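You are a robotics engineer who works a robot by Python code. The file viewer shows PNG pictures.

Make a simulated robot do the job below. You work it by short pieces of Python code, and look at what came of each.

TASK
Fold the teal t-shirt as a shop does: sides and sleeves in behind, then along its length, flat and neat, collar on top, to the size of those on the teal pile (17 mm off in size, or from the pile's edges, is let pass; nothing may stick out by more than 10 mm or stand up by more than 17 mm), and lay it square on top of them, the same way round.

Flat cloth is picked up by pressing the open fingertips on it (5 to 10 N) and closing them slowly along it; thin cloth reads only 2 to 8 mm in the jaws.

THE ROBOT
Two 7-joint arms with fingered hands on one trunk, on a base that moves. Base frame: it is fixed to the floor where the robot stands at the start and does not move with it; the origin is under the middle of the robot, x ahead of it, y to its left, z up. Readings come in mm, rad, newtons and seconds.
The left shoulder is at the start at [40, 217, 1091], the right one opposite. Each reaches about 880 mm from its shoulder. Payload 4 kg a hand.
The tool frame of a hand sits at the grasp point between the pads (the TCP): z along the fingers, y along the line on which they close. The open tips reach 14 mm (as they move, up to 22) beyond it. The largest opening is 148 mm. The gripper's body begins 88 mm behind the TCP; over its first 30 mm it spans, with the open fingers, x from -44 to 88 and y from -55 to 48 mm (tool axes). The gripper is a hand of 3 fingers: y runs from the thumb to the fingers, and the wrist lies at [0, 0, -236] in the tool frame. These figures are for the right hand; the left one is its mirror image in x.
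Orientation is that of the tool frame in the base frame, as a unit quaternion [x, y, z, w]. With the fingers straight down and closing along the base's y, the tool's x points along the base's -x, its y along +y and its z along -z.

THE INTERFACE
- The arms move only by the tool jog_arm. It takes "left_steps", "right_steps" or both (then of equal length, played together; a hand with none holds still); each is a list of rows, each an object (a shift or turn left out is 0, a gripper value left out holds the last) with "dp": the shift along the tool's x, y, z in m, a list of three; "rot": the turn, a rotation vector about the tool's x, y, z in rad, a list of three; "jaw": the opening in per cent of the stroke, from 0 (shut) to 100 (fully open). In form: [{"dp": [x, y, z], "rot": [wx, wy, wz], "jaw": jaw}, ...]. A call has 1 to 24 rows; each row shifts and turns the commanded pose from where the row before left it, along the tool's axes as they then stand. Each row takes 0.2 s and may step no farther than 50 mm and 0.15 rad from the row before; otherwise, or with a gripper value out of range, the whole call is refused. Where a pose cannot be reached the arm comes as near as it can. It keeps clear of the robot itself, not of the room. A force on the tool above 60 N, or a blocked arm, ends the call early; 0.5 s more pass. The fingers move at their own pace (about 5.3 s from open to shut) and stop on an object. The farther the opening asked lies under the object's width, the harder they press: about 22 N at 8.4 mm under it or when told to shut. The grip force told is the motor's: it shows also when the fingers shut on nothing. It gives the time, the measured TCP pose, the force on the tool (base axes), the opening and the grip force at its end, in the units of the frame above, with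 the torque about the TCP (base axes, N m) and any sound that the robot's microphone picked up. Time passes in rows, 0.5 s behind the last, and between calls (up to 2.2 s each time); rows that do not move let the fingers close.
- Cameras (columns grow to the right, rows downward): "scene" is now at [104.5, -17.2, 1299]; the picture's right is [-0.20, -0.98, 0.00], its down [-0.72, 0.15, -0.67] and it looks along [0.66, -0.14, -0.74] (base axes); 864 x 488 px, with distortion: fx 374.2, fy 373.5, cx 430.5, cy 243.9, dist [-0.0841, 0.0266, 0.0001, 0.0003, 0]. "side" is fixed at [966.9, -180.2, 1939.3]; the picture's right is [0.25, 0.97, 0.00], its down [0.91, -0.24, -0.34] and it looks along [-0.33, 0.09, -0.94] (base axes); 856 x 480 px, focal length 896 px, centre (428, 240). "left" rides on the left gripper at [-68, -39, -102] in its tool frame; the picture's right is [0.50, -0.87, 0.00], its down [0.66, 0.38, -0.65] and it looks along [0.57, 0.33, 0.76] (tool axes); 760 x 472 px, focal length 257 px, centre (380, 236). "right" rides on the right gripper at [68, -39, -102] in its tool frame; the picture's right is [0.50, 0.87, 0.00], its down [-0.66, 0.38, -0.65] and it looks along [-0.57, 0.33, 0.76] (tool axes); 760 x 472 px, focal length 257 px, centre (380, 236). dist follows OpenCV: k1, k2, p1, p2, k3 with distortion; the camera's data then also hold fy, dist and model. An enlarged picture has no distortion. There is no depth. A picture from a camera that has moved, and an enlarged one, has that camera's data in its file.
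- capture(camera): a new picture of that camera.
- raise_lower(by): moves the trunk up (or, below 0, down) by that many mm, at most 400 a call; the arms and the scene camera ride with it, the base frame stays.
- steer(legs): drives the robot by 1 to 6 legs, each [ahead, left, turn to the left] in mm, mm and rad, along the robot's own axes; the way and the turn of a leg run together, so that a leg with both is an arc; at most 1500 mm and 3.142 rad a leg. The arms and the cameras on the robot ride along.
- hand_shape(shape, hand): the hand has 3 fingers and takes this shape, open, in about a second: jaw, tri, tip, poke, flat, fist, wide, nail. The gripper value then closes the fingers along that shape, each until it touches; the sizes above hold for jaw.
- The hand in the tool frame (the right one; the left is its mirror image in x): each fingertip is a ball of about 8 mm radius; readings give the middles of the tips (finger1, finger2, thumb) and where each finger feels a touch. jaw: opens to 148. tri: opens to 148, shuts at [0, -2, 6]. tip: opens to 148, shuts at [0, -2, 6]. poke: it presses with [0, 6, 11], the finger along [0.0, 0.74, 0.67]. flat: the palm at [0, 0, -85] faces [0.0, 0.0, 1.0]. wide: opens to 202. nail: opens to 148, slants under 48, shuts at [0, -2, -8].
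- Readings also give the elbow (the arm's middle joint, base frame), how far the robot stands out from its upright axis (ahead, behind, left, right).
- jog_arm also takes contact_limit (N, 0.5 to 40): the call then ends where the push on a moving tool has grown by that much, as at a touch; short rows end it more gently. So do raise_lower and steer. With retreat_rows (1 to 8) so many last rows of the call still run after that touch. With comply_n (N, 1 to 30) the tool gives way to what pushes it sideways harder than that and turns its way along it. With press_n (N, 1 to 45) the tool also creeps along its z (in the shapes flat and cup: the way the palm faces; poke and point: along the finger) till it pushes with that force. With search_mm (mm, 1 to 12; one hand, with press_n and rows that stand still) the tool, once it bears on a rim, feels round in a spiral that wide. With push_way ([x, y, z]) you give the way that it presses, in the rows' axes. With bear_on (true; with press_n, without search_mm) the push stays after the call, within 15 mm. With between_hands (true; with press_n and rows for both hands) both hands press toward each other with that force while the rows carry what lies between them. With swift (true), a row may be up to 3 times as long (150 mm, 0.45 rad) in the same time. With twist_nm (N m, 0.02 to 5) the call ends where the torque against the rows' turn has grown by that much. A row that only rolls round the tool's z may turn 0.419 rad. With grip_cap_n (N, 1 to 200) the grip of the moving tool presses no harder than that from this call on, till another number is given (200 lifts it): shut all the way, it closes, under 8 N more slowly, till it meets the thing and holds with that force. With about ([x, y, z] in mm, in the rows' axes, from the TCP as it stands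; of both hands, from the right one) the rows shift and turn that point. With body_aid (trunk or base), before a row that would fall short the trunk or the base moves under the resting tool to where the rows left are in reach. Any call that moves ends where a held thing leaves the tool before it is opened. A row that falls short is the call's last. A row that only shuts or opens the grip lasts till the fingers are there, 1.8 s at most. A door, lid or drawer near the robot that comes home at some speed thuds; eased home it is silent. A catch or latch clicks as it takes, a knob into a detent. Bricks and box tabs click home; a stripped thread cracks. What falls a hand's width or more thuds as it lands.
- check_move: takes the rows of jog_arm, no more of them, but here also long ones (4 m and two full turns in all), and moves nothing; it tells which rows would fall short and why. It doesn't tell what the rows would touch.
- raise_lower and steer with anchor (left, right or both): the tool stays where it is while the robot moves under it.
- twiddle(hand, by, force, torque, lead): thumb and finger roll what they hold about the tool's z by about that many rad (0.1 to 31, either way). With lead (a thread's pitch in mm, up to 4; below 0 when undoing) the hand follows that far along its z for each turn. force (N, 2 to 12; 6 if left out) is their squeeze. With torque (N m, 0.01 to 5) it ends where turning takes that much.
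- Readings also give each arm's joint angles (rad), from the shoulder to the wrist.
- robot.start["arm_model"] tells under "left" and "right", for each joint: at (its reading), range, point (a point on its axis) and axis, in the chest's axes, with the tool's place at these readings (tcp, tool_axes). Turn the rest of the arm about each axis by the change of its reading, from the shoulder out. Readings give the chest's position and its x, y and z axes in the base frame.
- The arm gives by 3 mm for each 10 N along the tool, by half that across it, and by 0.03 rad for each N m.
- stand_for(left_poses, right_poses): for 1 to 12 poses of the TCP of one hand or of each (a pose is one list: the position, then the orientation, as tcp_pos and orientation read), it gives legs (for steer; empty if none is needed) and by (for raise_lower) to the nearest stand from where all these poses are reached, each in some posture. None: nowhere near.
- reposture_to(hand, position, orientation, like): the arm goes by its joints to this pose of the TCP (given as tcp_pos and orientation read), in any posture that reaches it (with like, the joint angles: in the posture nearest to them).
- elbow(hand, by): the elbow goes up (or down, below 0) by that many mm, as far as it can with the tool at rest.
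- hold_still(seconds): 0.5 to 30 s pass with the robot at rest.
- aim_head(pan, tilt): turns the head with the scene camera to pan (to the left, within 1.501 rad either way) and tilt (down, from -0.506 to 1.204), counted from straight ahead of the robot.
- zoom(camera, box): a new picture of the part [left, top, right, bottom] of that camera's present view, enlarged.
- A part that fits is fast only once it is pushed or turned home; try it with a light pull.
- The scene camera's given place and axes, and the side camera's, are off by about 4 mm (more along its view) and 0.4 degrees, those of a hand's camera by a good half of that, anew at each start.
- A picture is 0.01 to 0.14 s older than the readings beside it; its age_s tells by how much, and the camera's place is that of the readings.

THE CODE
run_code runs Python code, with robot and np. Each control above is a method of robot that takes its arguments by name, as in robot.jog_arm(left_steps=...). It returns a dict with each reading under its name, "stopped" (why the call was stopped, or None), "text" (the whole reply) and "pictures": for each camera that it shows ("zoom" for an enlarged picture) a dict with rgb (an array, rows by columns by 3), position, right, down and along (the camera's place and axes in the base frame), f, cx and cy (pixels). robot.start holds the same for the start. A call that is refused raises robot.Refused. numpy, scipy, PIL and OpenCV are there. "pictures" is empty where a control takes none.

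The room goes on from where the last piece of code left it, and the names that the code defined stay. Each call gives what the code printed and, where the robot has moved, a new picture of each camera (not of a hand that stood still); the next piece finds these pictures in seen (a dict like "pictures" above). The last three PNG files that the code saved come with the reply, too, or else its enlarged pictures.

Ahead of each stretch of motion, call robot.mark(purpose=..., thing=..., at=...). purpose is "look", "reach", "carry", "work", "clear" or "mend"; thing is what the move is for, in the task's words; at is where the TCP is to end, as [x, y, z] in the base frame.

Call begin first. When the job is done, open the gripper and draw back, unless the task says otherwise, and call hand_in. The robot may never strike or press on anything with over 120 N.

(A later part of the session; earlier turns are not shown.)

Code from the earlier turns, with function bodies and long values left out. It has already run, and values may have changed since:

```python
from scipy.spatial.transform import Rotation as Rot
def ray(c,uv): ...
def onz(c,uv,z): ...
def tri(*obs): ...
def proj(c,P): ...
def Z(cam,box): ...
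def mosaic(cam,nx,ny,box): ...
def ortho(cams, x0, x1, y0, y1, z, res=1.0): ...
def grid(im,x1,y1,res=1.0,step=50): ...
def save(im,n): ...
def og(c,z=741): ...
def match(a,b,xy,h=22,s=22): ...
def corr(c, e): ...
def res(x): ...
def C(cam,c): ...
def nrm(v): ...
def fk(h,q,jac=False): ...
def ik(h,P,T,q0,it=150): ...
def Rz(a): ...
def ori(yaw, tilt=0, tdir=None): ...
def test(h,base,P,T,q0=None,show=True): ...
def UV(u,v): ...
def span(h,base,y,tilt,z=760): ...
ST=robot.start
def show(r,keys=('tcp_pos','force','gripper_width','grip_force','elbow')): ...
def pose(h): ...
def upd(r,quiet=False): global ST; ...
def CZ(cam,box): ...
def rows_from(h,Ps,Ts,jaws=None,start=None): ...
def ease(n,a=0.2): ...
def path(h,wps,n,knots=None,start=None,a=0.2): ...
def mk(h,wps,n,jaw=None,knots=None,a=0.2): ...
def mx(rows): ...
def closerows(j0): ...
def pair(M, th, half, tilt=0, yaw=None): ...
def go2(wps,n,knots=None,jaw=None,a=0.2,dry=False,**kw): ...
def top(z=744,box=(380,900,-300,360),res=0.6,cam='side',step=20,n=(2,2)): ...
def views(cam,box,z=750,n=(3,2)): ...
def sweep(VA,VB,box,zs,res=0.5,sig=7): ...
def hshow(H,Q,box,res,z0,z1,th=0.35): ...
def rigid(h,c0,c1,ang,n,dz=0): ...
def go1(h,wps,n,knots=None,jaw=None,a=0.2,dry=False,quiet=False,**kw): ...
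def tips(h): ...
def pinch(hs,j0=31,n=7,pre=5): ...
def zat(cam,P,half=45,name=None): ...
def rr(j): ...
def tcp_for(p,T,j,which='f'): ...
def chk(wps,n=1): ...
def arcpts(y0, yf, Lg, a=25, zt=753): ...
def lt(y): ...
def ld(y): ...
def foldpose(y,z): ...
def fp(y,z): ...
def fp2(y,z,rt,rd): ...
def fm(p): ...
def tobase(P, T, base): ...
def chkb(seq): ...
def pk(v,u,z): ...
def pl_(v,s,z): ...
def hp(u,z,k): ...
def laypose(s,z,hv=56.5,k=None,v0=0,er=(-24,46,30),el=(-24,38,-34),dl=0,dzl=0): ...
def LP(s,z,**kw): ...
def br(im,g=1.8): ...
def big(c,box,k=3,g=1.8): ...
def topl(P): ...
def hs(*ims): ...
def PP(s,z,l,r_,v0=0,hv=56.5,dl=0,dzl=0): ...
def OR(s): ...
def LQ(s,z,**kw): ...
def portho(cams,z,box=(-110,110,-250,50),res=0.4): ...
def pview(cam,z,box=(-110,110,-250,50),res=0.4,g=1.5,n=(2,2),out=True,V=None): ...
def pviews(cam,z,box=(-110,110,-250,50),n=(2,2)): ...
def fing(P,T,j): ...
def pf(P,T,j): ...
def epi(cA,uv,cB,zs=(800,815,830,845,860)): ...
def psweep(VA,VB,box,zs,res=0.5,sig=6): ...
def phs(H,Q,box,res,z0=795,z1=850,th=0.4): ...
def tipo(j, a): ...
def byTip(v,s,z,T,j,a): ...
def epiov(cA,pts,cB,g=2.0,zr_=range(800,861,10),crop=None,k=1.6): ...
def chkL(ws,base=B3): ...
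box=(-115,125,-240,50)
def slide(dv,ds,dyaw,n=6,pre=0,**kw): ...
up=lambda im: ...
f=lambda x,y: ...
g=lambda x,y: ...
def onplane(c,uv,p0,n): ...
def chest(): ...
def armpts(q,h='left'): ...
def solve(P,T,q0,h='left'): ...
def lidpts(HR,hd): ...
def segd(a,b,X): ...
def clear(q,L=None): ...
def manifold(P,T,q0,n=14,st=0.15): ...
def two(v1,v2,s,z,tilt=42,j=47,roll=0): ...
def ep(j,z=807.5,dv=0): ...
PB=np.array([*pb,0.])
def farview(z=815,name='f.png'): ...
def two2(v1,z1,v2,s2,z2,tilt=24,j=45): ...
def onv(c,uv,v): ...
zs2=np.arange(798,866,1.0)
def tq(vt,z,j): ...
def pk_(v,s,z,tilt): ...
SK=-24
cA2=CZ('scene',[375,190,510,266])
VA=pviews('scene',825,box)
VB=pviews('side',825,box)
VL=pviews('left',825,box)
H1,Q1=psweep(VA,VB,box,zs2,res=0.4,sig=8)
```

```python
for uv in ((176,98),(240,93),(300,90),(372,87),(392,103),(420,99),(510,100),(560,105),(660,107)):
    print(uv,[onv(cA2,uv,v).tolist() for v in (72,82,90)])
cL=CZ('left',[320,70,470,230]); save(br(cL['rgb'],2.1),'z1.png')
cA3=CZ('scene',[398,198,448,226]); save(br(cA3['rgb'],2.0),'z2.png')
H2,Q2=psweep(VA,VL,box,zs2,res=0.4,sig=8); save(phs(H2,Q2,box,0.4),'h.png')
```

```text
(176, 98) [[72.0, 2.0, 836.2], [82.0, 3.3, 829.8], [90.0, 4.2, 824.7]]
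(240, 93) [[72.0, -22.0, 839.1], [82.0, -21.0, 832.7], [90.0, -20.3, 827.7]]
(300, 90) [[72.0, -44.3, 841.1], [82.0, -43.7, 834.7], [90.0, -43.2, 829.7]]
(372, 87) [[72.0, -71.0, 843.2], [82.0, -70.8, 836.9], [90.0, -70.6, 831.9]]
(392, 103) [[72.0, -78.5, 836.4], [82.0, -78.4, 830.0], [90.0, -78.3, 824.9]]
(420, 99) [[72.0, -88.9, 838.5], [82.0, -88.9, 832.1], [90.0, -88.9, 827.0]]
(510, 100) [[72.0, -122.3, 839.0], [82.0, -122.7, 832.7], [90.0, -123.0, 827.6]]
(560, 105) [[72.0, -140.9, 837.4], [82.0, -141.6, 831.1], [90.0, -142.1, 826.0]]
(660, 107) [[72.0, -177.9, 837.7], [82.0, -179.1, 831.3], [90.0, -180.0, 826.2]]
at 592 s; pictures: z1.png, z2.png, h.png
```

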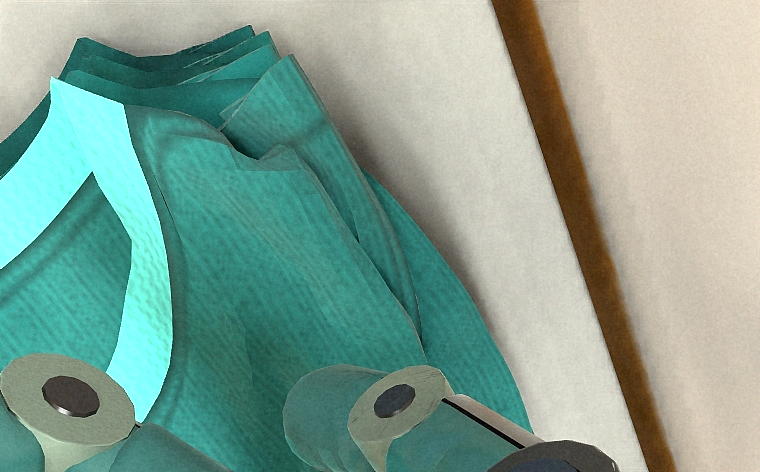

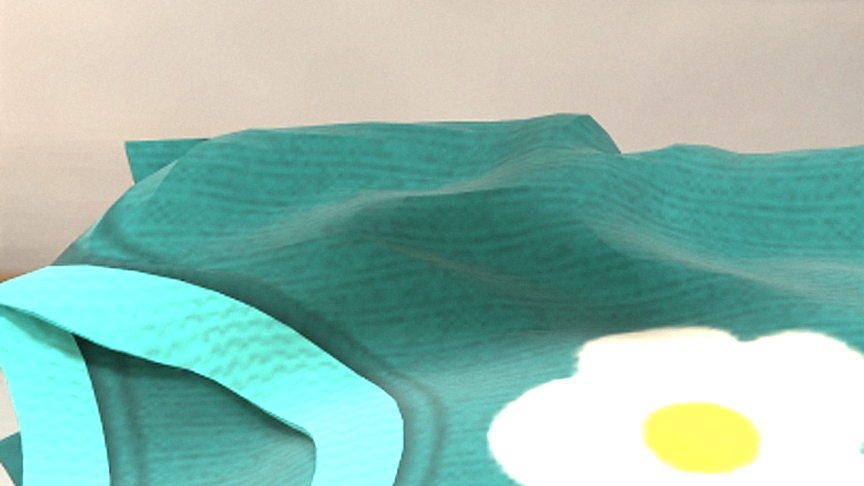

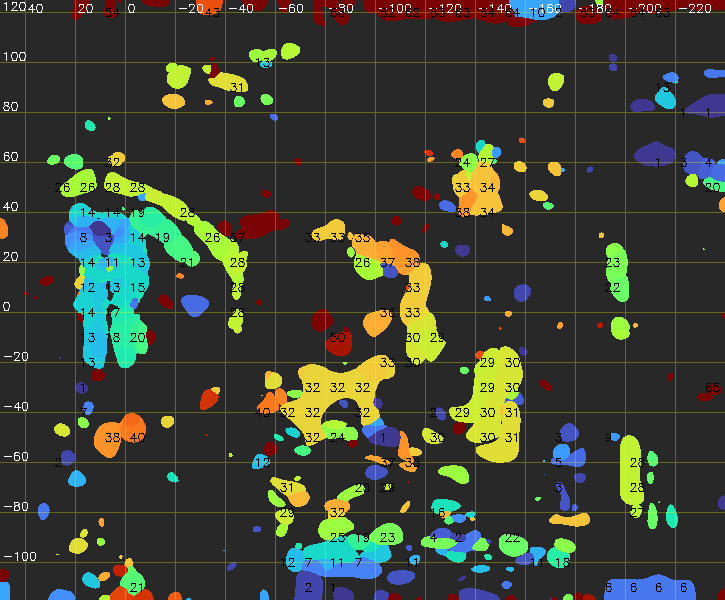

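```python
SN=-92
robot.mark(purpose='work',thing='teal t-shirt',at=pk_(87,SN,815,13)[0].tolist())
r=go1('left',[pk_(105,SN+12,855,18.5),pk_(114,SN,824,20),pk_(111,SN,811,19),pk_(99,SN,812,16),pk_(87,SN,815,13)],18)
print([topl(t) for t in tips('left')])
V=farview(815)
cA2=CZ('scene',[375,190,510,266]); save(br(cA2['rgb'],1.8),'z2.png')
cL=CZ('left',[290,90,490,270]); save(br(cL['rgb'],2.1),'z1.png')
```

```text
(np.float64(9.7), np.float64(0.039)) left hand would fall short: row 13 (row 13: the arm is stretched; short by 7.0 mm and 0.0 rad; the last pose is in reach with the trunk moved by -50.0 mm; with body_aid the robot looks for a place from which the rows are in reach)
left fingertips at the last pose, as now bent (base frame): [[989.0, 327.0, 850.0], [993.0, 294.0, 850.0], [1008.0, 313.0, 815.0]]
[array([ 44.8, -22.5, 920.5]), array([ 43.7, -56.5, 920.6]), array([ 62.2, -39.5, 885.7])]
camera [ 78.1  27.8 997.2]
at 592 s; pictures: scene, side, f.png, z2.png, z1.png
```

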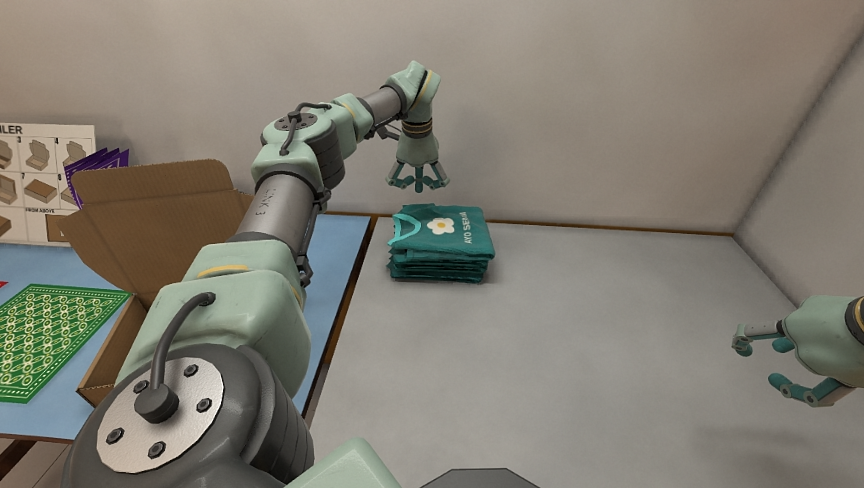

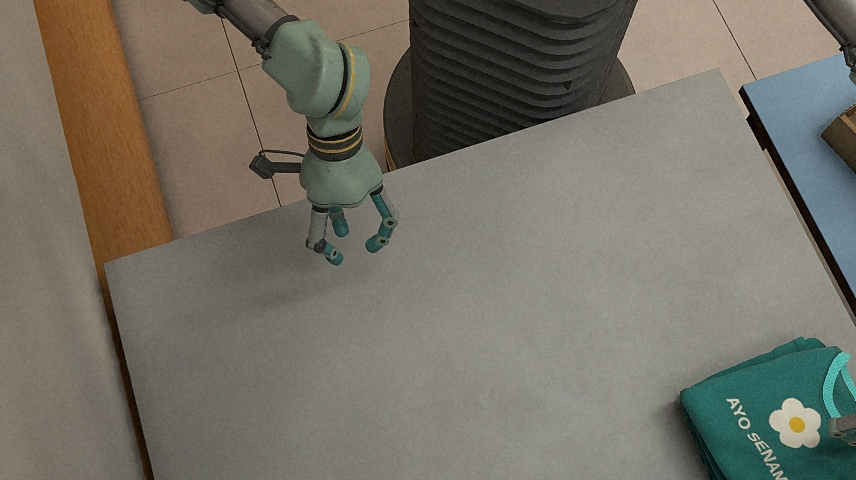

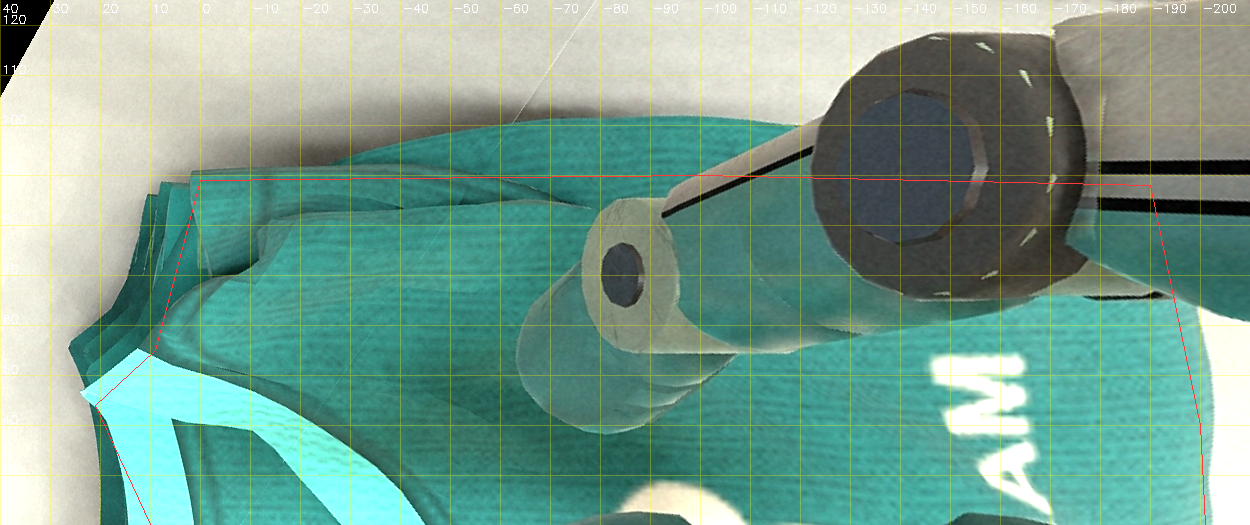

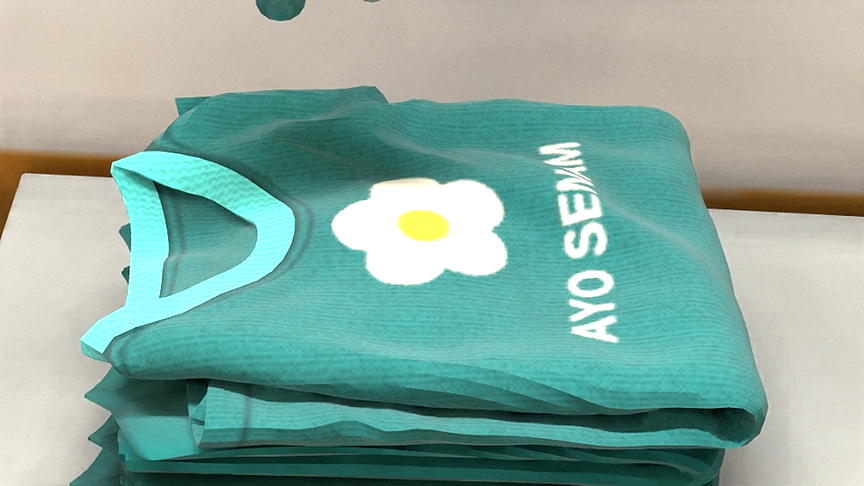

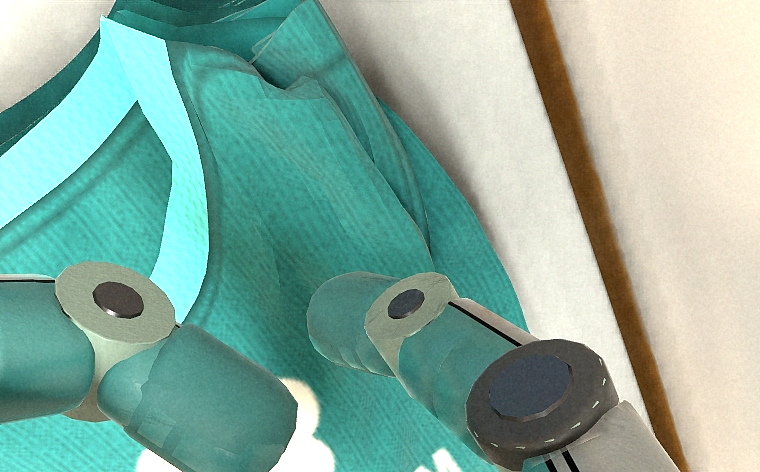

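```python
r=go1('left',[pk_(105,SN+12,855,20),pk_(114,SN,824,22),pk_(111,SN,811,21.5),pk_(99,SN,812,18),pk_(87,SN,815,14.5)],18)
print([topl(t) for t in tips('left')])
if r is not None:
    V=farview(815)
    cA2=CZ('scene',[375,190,510,266]); save(br(cA2['rgb'],1.8),'z2.png')
    cL=CZ('left',[290,90,490,270]); save(br(cL['rgb'],2.1),'z1.png')
```

```text
t 596.6 stopped None
  left tcp_pos=[1008.8, 312.4, 820.3] force=[0.9, 0.3, 0.5] gripper_width=0.0 grip_force=0.0 elbow=[672.0, 363.0, 1069.0] q [1.48, 0.78, -1.49, 0.39, -2.17, 1.53, -0.0]
  right tcp_pos=[583.4, -177.7, 915.1] force=[-0.3, -0.7, -1.2] gripper_width=36.3 grip_force=0.1 elbow=[227.0, -279.0, 1134.0] q [1.7, 0.39, -1.63, 1.63, -2.18, 1.45, 1.04]
  base [136.4, 219.5, -0.697] chest [142.6, 217.3, 1090.2] out [650.0, 280.0, 710.0, 390.0]
[array([ 71.2, -75.7, 849.2]), array([  70.2, -109.6,  849.2]), array([ 89.5, -91.8, 812.9])]
camera [101.5 -25.3 927. ]
at 597 s; pictures: scene, left, side, f.png, z2.png, z1.png
```

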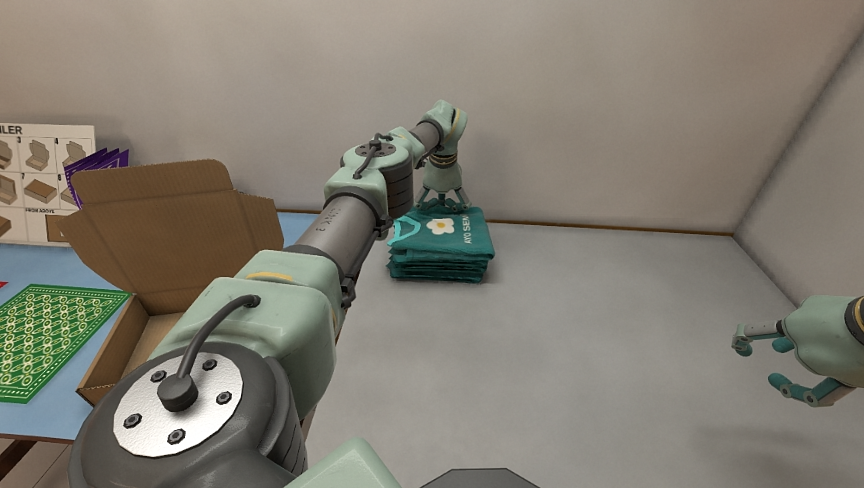

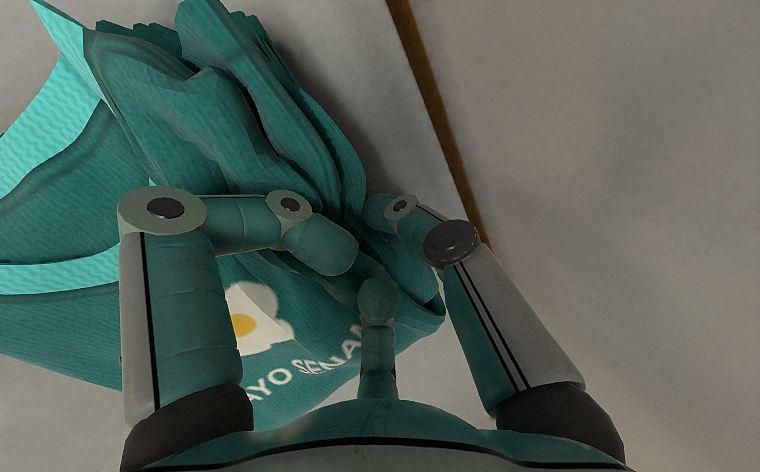

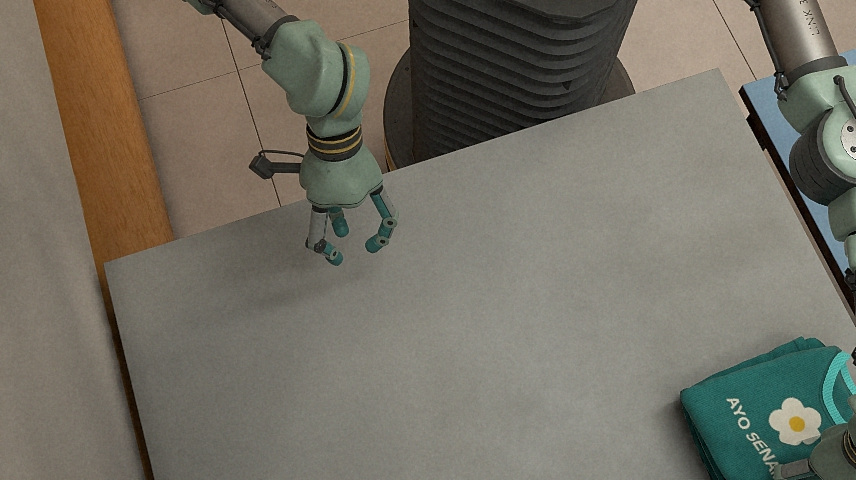

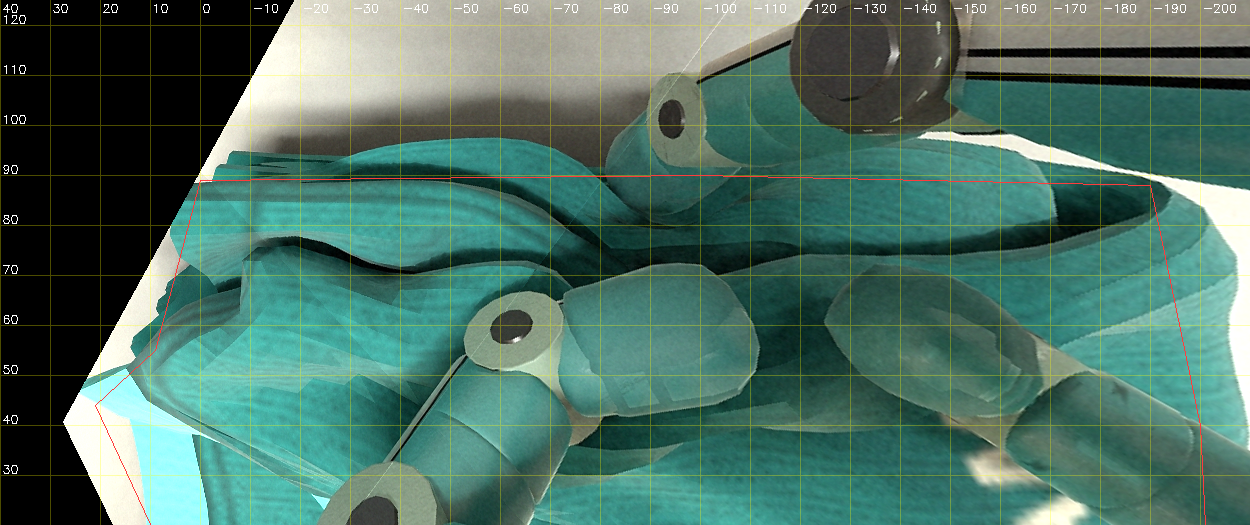

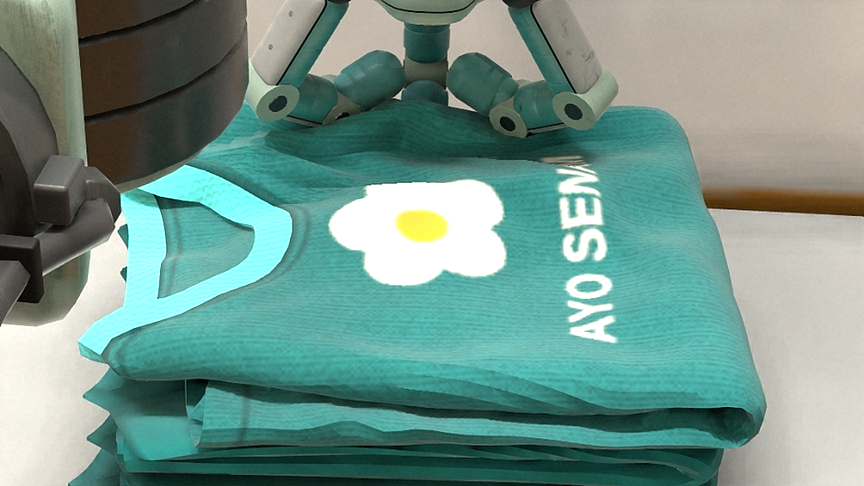

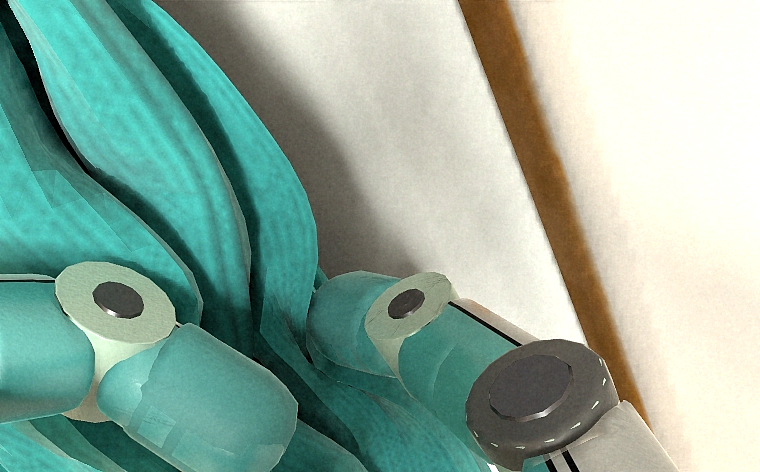

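```python
robot.mark(purpose='clear',thing='teal t-shirt',at=pk_(85,-50,885,18)[0].tolist())
r=go1('left',[pk_(99,SN,814,18),pk_(110,SN,817,21.5),pk_(112,SN+2,835,22),pk_(100,-70,868,20),pk_(85,-50,885,18)],16)
if r is not None:
    V=farview(815)
    cA2=CZ('scene',[375,190,510,266]); save(br(cA2['rgb'],1.8),'z2.png')
    VA=pviews('scene',825,box); VB=pviews('side',825,box); VL=pviews('left',825,box)
    H1,Q1=psweep(VA,VB,box,zs2,res=0.4,sig=8)
    save(np.hstack([pview('side',820,box=box,V=VB),phs(H1,Q1,box,0.4)]),'h.png')
```

```text
t 600.2 stopped None
  left tcp_pos=[996.1, 354.9, 890.9] force=[-0.1, -0.2, 0.8] gripper_width=0.0 grip_force=0.0 elbow=[660.0, 456.0, 1102.0] q [1.62, 1.04, -1.55, 0.85, -2.27, 1.64, 0.15]
  right tcp_pos=[583.4, -177.6, 915.1] force=[-0.2, -1.1, -1.1] gripper_width=36.3 grip_force=0.1 elbow=[227.0, -279.0, 1134.0] q [1.7, 0.39, -1.63, 1.63, -2.18, 1.45, 1.04]
  base [136.4, 219.5, -0.697] chest [142.5, 217.8, 1090.2] out [650.0, 280.0, 730.0, 390.0]
camera [ 86.4  18.4 998.2]
at 600 s; pictures: scene, left, side, f.png, z2.png, h.png
```

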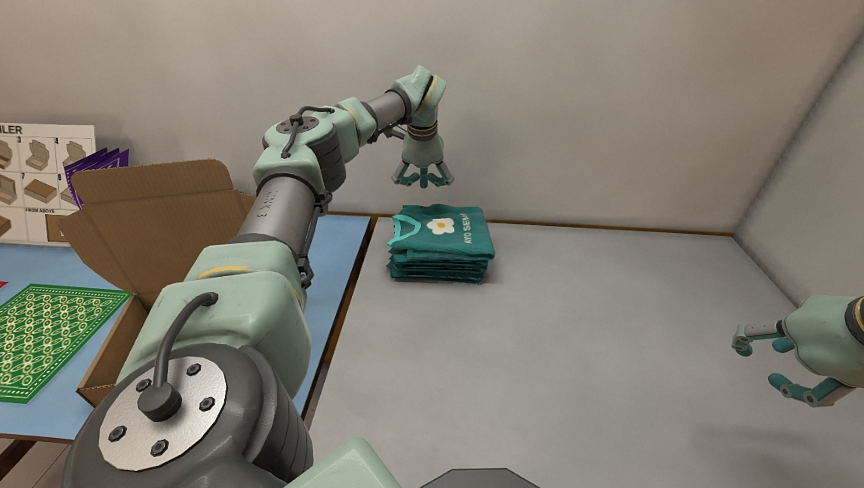

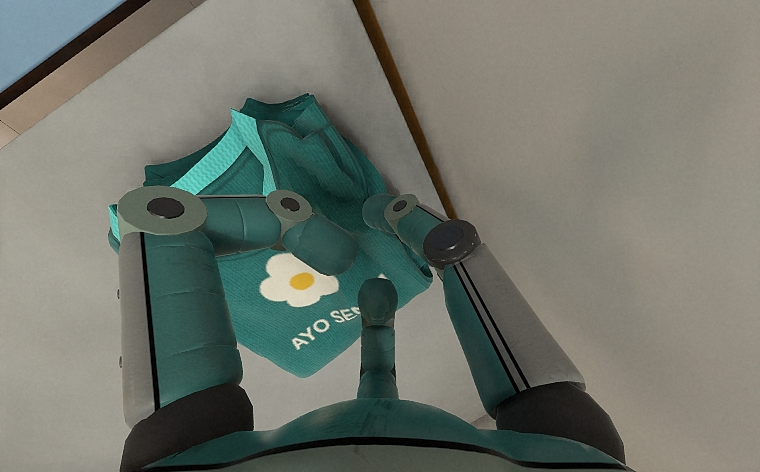

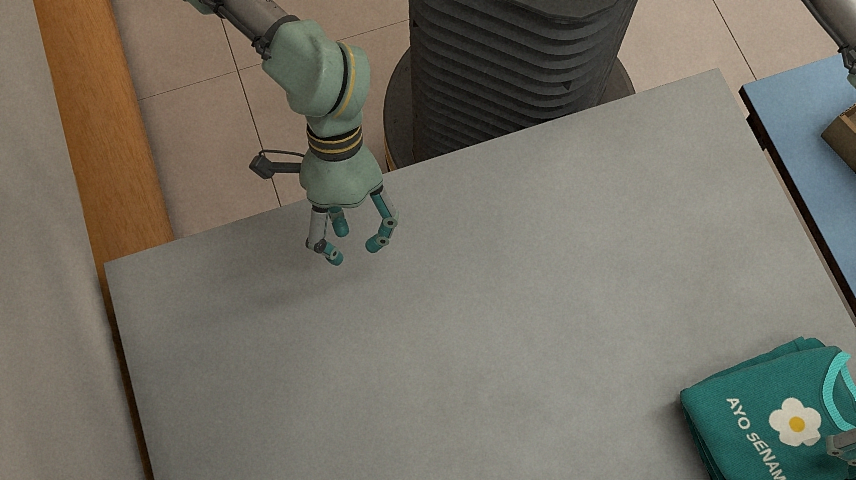

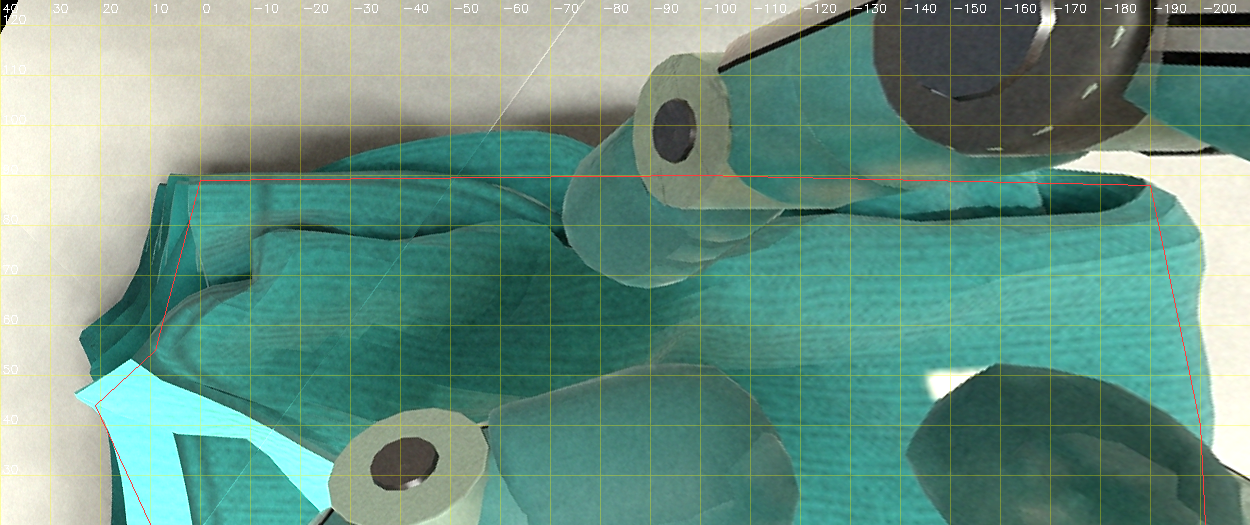

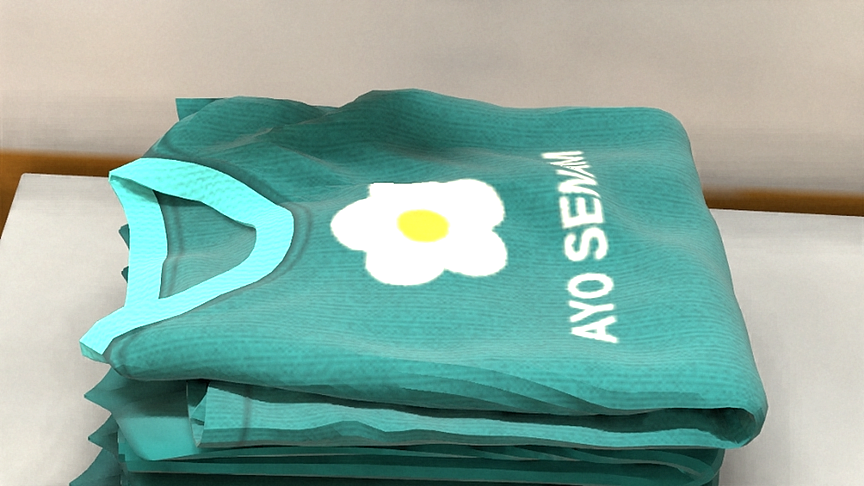

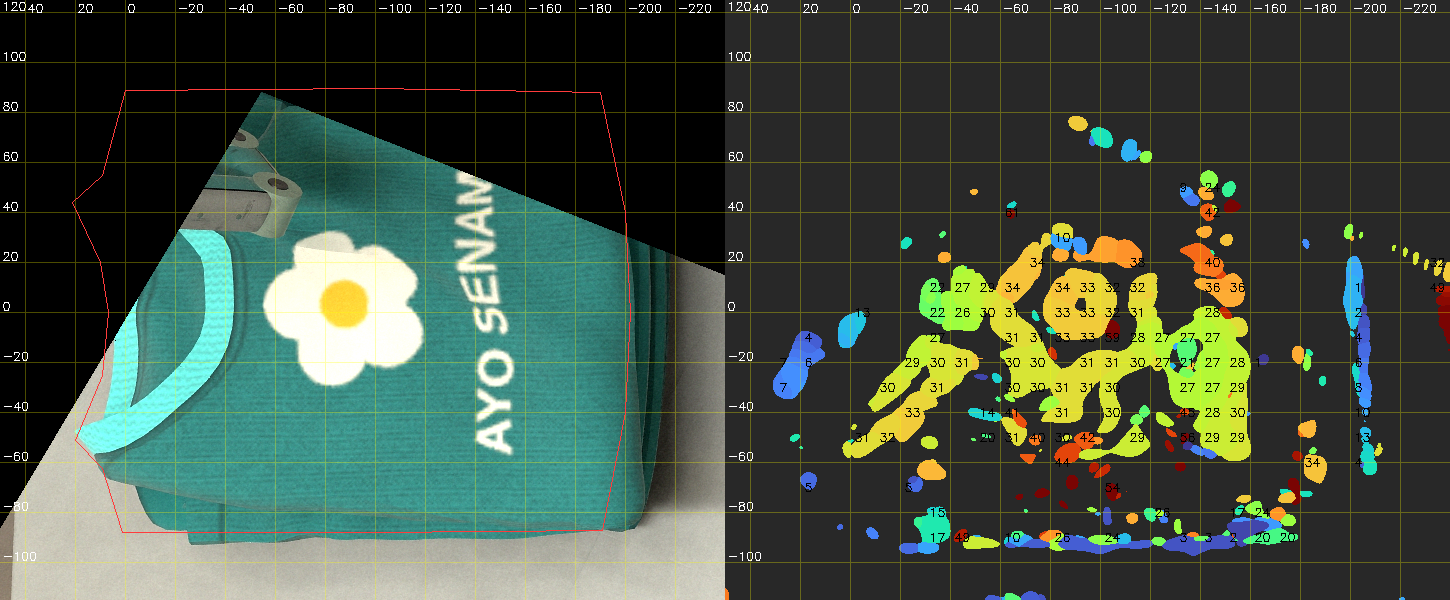

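```python
r=upd(robot.hand_shape(shape='jaw',hand='left'))
print([topl(t) for t in tips('left')],tips('left'))
V=farview(818)
cL=CZ('left',[250,80,470,300]); save(br(cL['rgb'],2.1),'z1.png')
cA3=CZ('scene',[398,198,468,237]); save(br(cA3['rgb'],2.0),'z2.png')
```

```text
t 601.1 stopped None
  left tcp_pos=[995.6, 354.5, 890.8] force=[-2.2, 0.0, -0.1] gripper_width=146.9 grip_force=0.0 elbow=[660.0, 456.0, 1102.0] q [1.62, 1.04, -1.55, 0.85, -2.27, 1.64, 0.15]
  right tcp_pos=[583.4, -177.6, 915.1] force=[-0.2, -0.9, -1.0] gripper_width=36.3 grip_force=0.2 elbow=[227.0, -279.0, 1134.0] q [1.7, 0.39, -1.63, 1.63, -2.18, 1.45, 1.04]
  base [136.4, 219.5, -0.697] chest [142.4, 217.7, 1090.2] out [650.0, 280.0, 730.0, 390.0]
[array([ 44.4,  20.3, 871.3]), array([  44. , -116.8,  871.4]), array([155.2, -48.6, 906.9])] [[952.1, 418.6, 871.3], [968.4, 282.4, 871.4], [1070.5, 363.7, 906.9]]
camera [ 86.   18.  998.2]
at 601 s; pictures: scene, left, side, f.png, z1.png, z2.png
```

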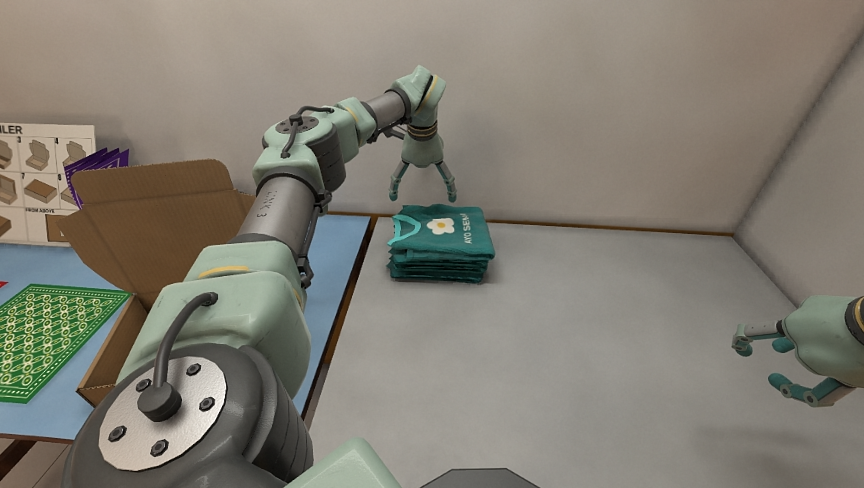

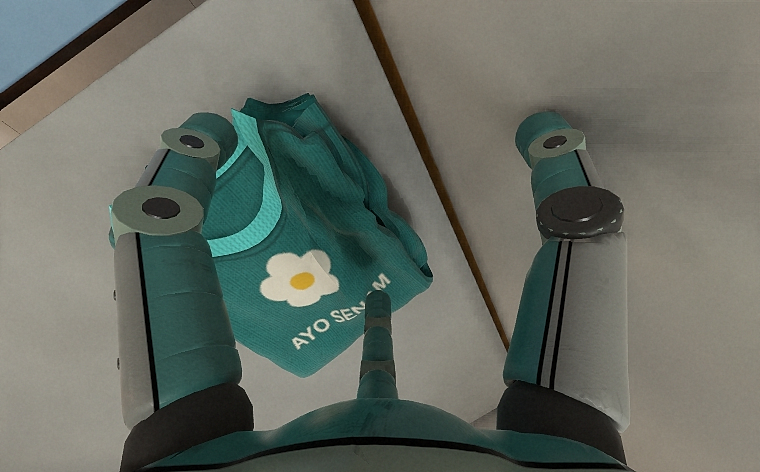

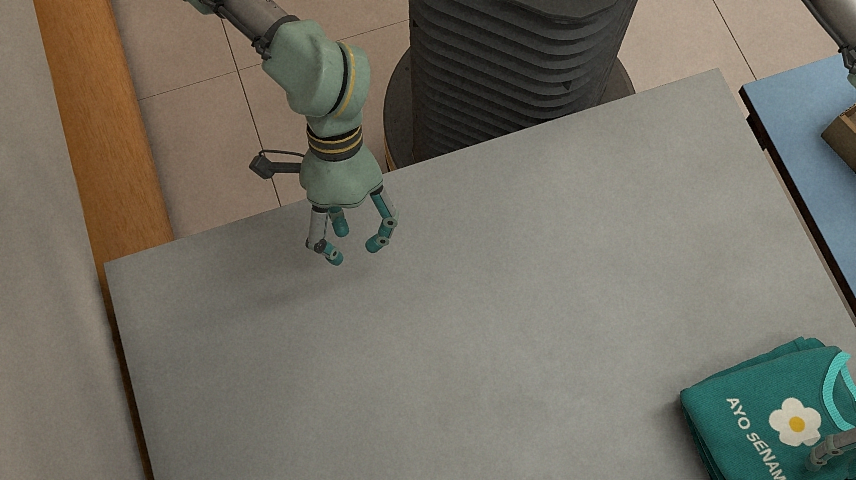

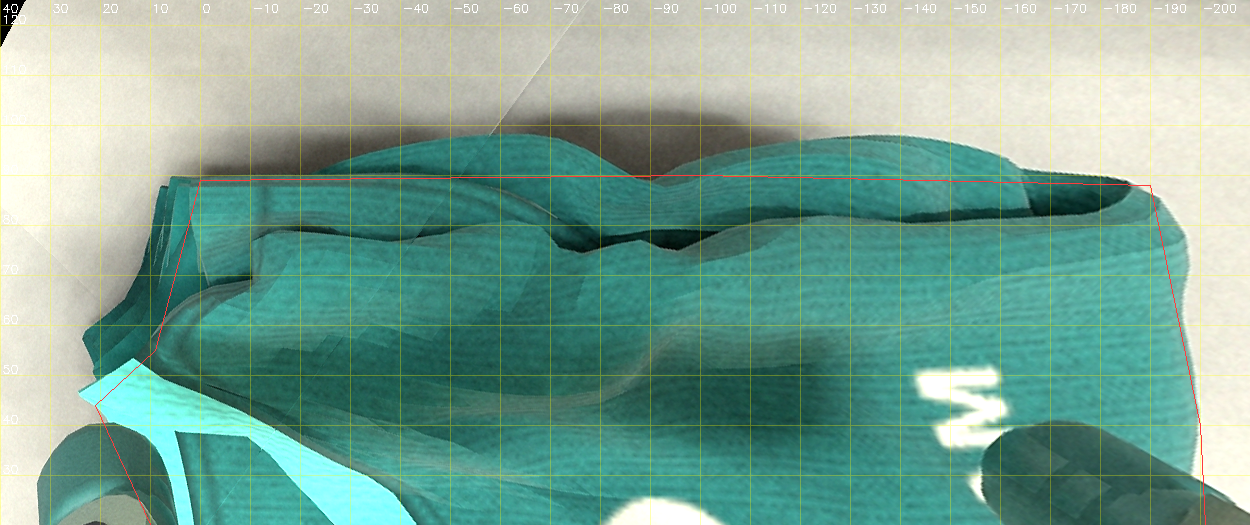

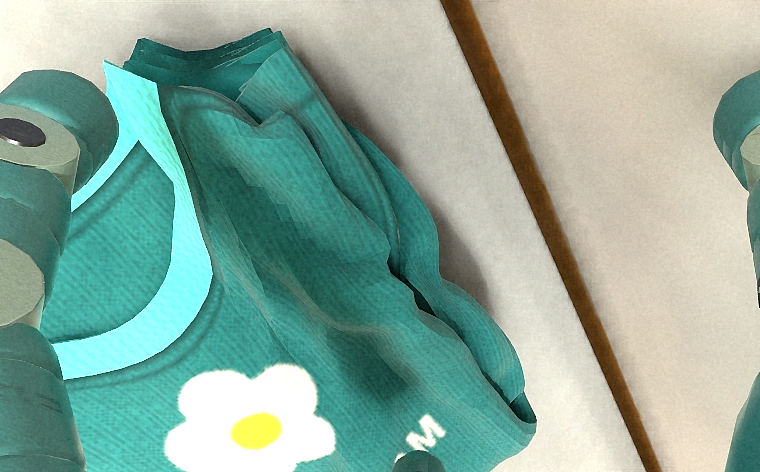

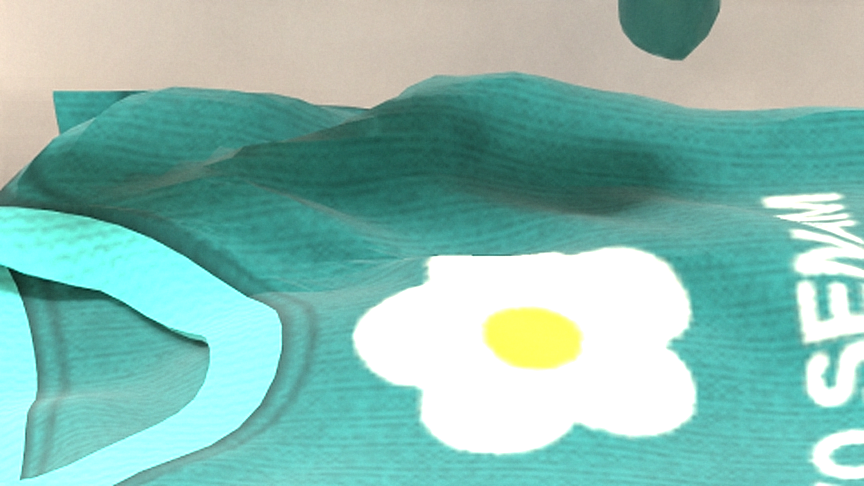

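```python
print(ST['text'][:1500])
cT=CZ('left',[470,70,680,260]); save(br(cT['rgb'],1.6),'z1.png')
```

```text
time_s: 601.1
left_tcp_pos: [995.6, 354.5, 890.8]
left_orientation: [0.74, -0.654, 0.105, -0.118]
left_force: [-2.2, 0.0, -0.1]
left_torque: [0.02, 0.09, 0.05]
left_gripper_width: 146.9
left_grip_force: 0.0
left_shape: jaw
left_fingertips: [[-69.0, 39.6, 7.4], [68.2, 40.1, 7.3], [0.1, -76.7, 8.2]]
left_touch: [-, -, [5.4, -84.3, 14.4]]
left_joint angles: [1.621, 1.037, -1.553, 0.85, -2.271, 1.639, 0.152]
left_elbow: [660.0, 456.0, 1102.0]
right_tcp_pos: [583.4, -177.6, 915.1]
right_orientation: [-0.343, 0.914, -0.109, 0.188]
right_force: [-0.2, -0.9, -1.0]
right_torque: [0.13, -0.09, 0.07]
right_gripper_width: 36.3
right_grip_force: 0.2
right_shape: jaw
right_fingertips: [[22.8, 12.4, 5.5], [-22.5, 13.1, 6.2], [-0.4, -26.4, 6.7]]
right_joint angles: [1.698, 0.386, -1.632, 1.632, -2.176, 1.45, 1.042]
right_elbow: [227.0, -279.0, 1134.0]
trunk travel left (down, up): [-261.0, 245.0]
robot x, y, heading: [136.4, 219.5, -0.697]
stands out: [650.0, 280.0, 730.0, 390.0]
chest position: [142.4, 217.7, 1090.2]
chest axes: [[0.7697, -0.6384, -0.0047], [0.6384, 0.7697, -0.0018], [0.0048, -0.0016, 1.0]]
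head pan, tilt: [0.86, 0.661]
at 601 s; pictures: z1.png
```

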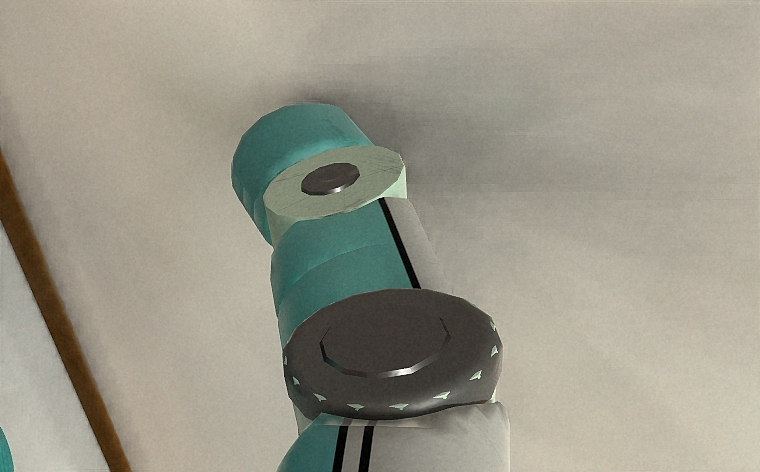

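```python
JS=35
def tw(v1,z1,v2,z2,tilt): return two2(v1,z1,v2,-68,z2,tilt,JS)
P0,T0=pose('left')
A_=tw(92,846,92,846,22); B_=tw(88,830,89,829,22); C_=tw(81,820,83,819,20); D_=tw(73,817,76,816.5,18); E_=tw(45,816,52,816,16)
for w in (A_,B_,E_): print([(w[0]+w[1]@tipo(JS,a)).round().tolist() for a in (150,30,270)])
robot.mark(purpose='mend',thing='teal t-shirt',at=E_[0].tolist())
# narrow the hand while it eases back, then go out to the flap only as the thumb comes in
js=list(np.linspace(96,JS,17)); Ps=[];Ts=[]
sl=Rot.from_matrix(T0.T@A_[1]).as_rotvec()
for i,j in enumerate(js):
    u=(i+1)/17; w=u*u*(3-2*u); T=T0@Rot.from_rotvec(sl*w).as_matrix()
    P=P0+(A_[0]-P0)*np.array([w*w,w,w*w])-PB*8*np.sin(np.pi*min(1,u*1.3))
    Ps.append(P);Ts.append(T)
print('thumb x',[round((p+t@tipo(min(100,j+4),270))[0]) for p,t,j in zip(Ps,Ts,js)])
print('low z',[round(min((p+t@tipo(min(100,j+4),a))[2] for a in (30,150))) for p,t,j in zip(Ps,Ts,js)])
rows=rows_from('left',Ps,Ts,js); t=robot.check_move(left_steps=rows)['text']; print(t[:200])
if t.startswith('every'):
    r=upd(robot.jog_arm(left_steps=rows),True); print(r['left_touch'],r['left_force'])
    r=go1('left',[B_,C_,D_,E_],14)
    print([topl(t) for t in tips('left')])
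    V=farview(815)
    cA2=CZ('scene',[380,190,480,250]); save(br(cA2['rgb'],1.8),'z2.png')
    cL=CZ('left',[230,60,530,290]); save(br(cL['rgb'],2.0),'z1.png')
```

```text
[[1003.0, 395.0, 846.0], [1010.0, 337.0, 846.0], [1053.0, 371.0, 865.0]]
[[999.0, 394.0, 830.0], [1007.0, 336.0, 829.0], [1050.0, 371.0, 848.0]]
[[956.0, 389.0, 816.0], [970.0, 332.0, 816.0], [1011.0, 372.0, 830.0]]
thumb x [1073, 1069, 1065, 1061, 1058, 1056, 1054, 1054, 1054, 1055, 1056, 1058, 1060, 1060, 1059, 1058, 1056]
low z [872, 872, 873, 873, 872, 871, 870, 868, 865, 862, 859, 855, 852, 849, 847, 846, 845]
every row is in reach
left fingertips at the last pose, as now bent (base frame): [[978.0, 433.0, 837.0], [995.0, 295.0, 837.0], [1094.0, 376.0, 880.0]]
Traceback (most recent call last):
  File "code259", line 18, in <module>
    r=upd(robot.jog_arm(left_steps=rows),True); print(r['left_touch'],r['left_force'])
                                                      ~^^^^^^^^^^^^^^
KeyError: 'left_touch'
at 605 s; pictures: scene, left, side
```

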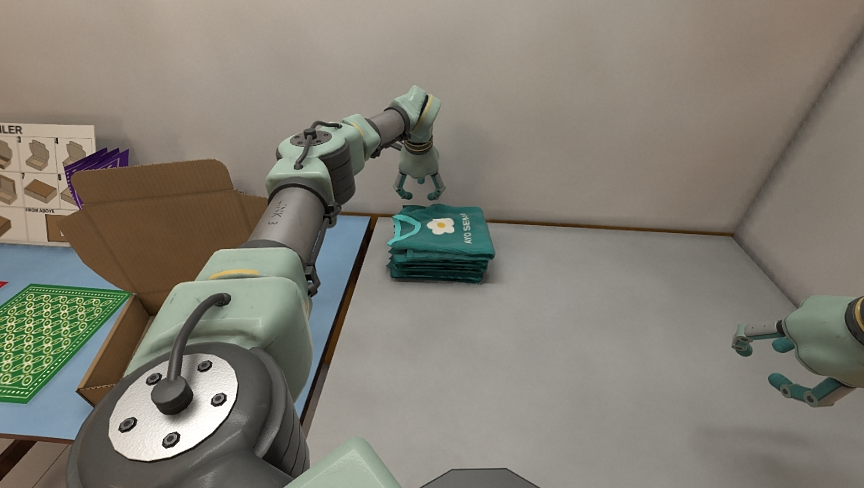

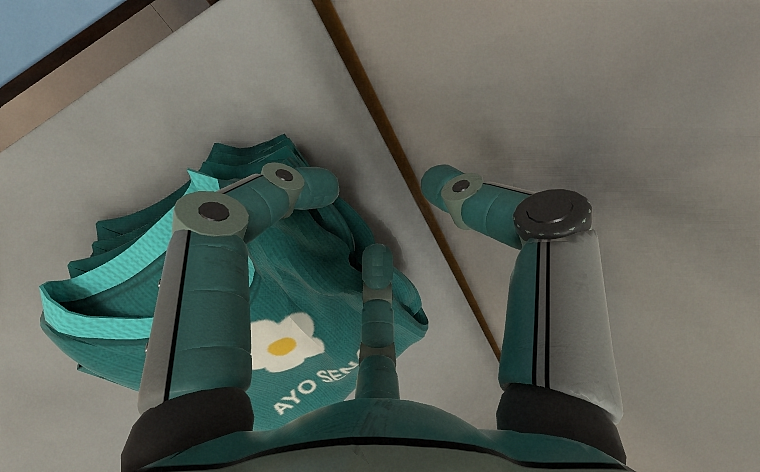

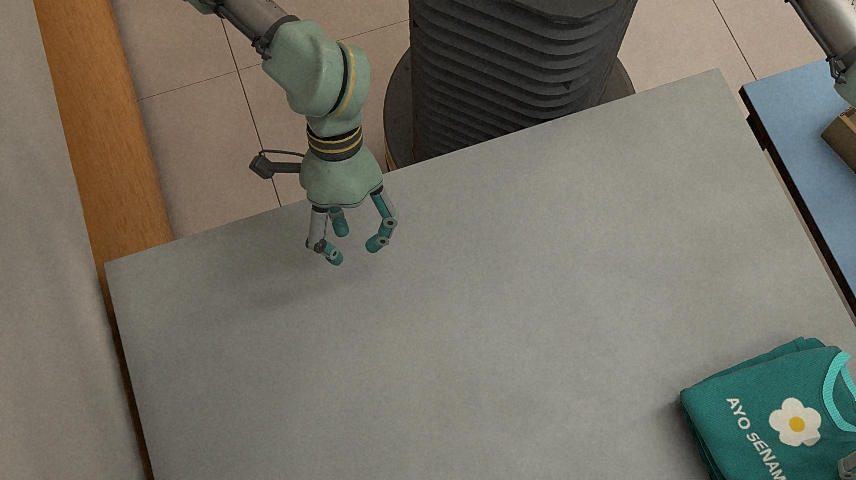

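```python
print([topl(t) for t in tips('left')])
r=go1('left',[B_,C_,D_,E_],14)
print([topl(t) for t in tips('left')])
V=farview(815)
cA2=CZ('scene',[380,190,480,250]); save(br(cA2['rgb'],1.8),'z2.png')
cL=CZ('left',[230,60,530,290]); save(br(cL['rgb'],2.0),'z1.png')
```

```text
[array([ 93.8, -10.9, 846.6]), array([ 94.1, -67.6, 845.8]), array([138.9, -39.3, 865.4])]
t 608.6 stopped None
  left tcp_pos=[977.1, 364.4, 827.2] force=[1.3, 0.3, 2.5] gripper_width=52.4 grip_force=0.1 elbow=[656.0, 469.0, 1074.0] q [1.48, 1.08, -1.53, 0.94, -2.26, 1.56, 0.36]
  right tcp_pos=[583.4, -177.6, 915.1] force=[-0.3, -0.8, -0.9] gripper_width=36.3 grip_force=0.0 elbow=[227.0, -279.0, 1134.0] q [1.7, 0.39, -1.63, 1.63, -2.18, 1.45, 1.04]
  base [136.4, 219.5, -0.697] chest [142.4, 217.8, 1090.2] out [650.0, 280.0, 720.0, 390.0]
[array([ 44.8,  -9.5, 816.4]), array([ 51.9, -67. , 816.6]), array([ 96.4, -32.3, 831.2])]
camera [ 64.6  30.2 934.8]
at 609 s; pictures: scene, left, side, f.png, z2.png, z1.png
```

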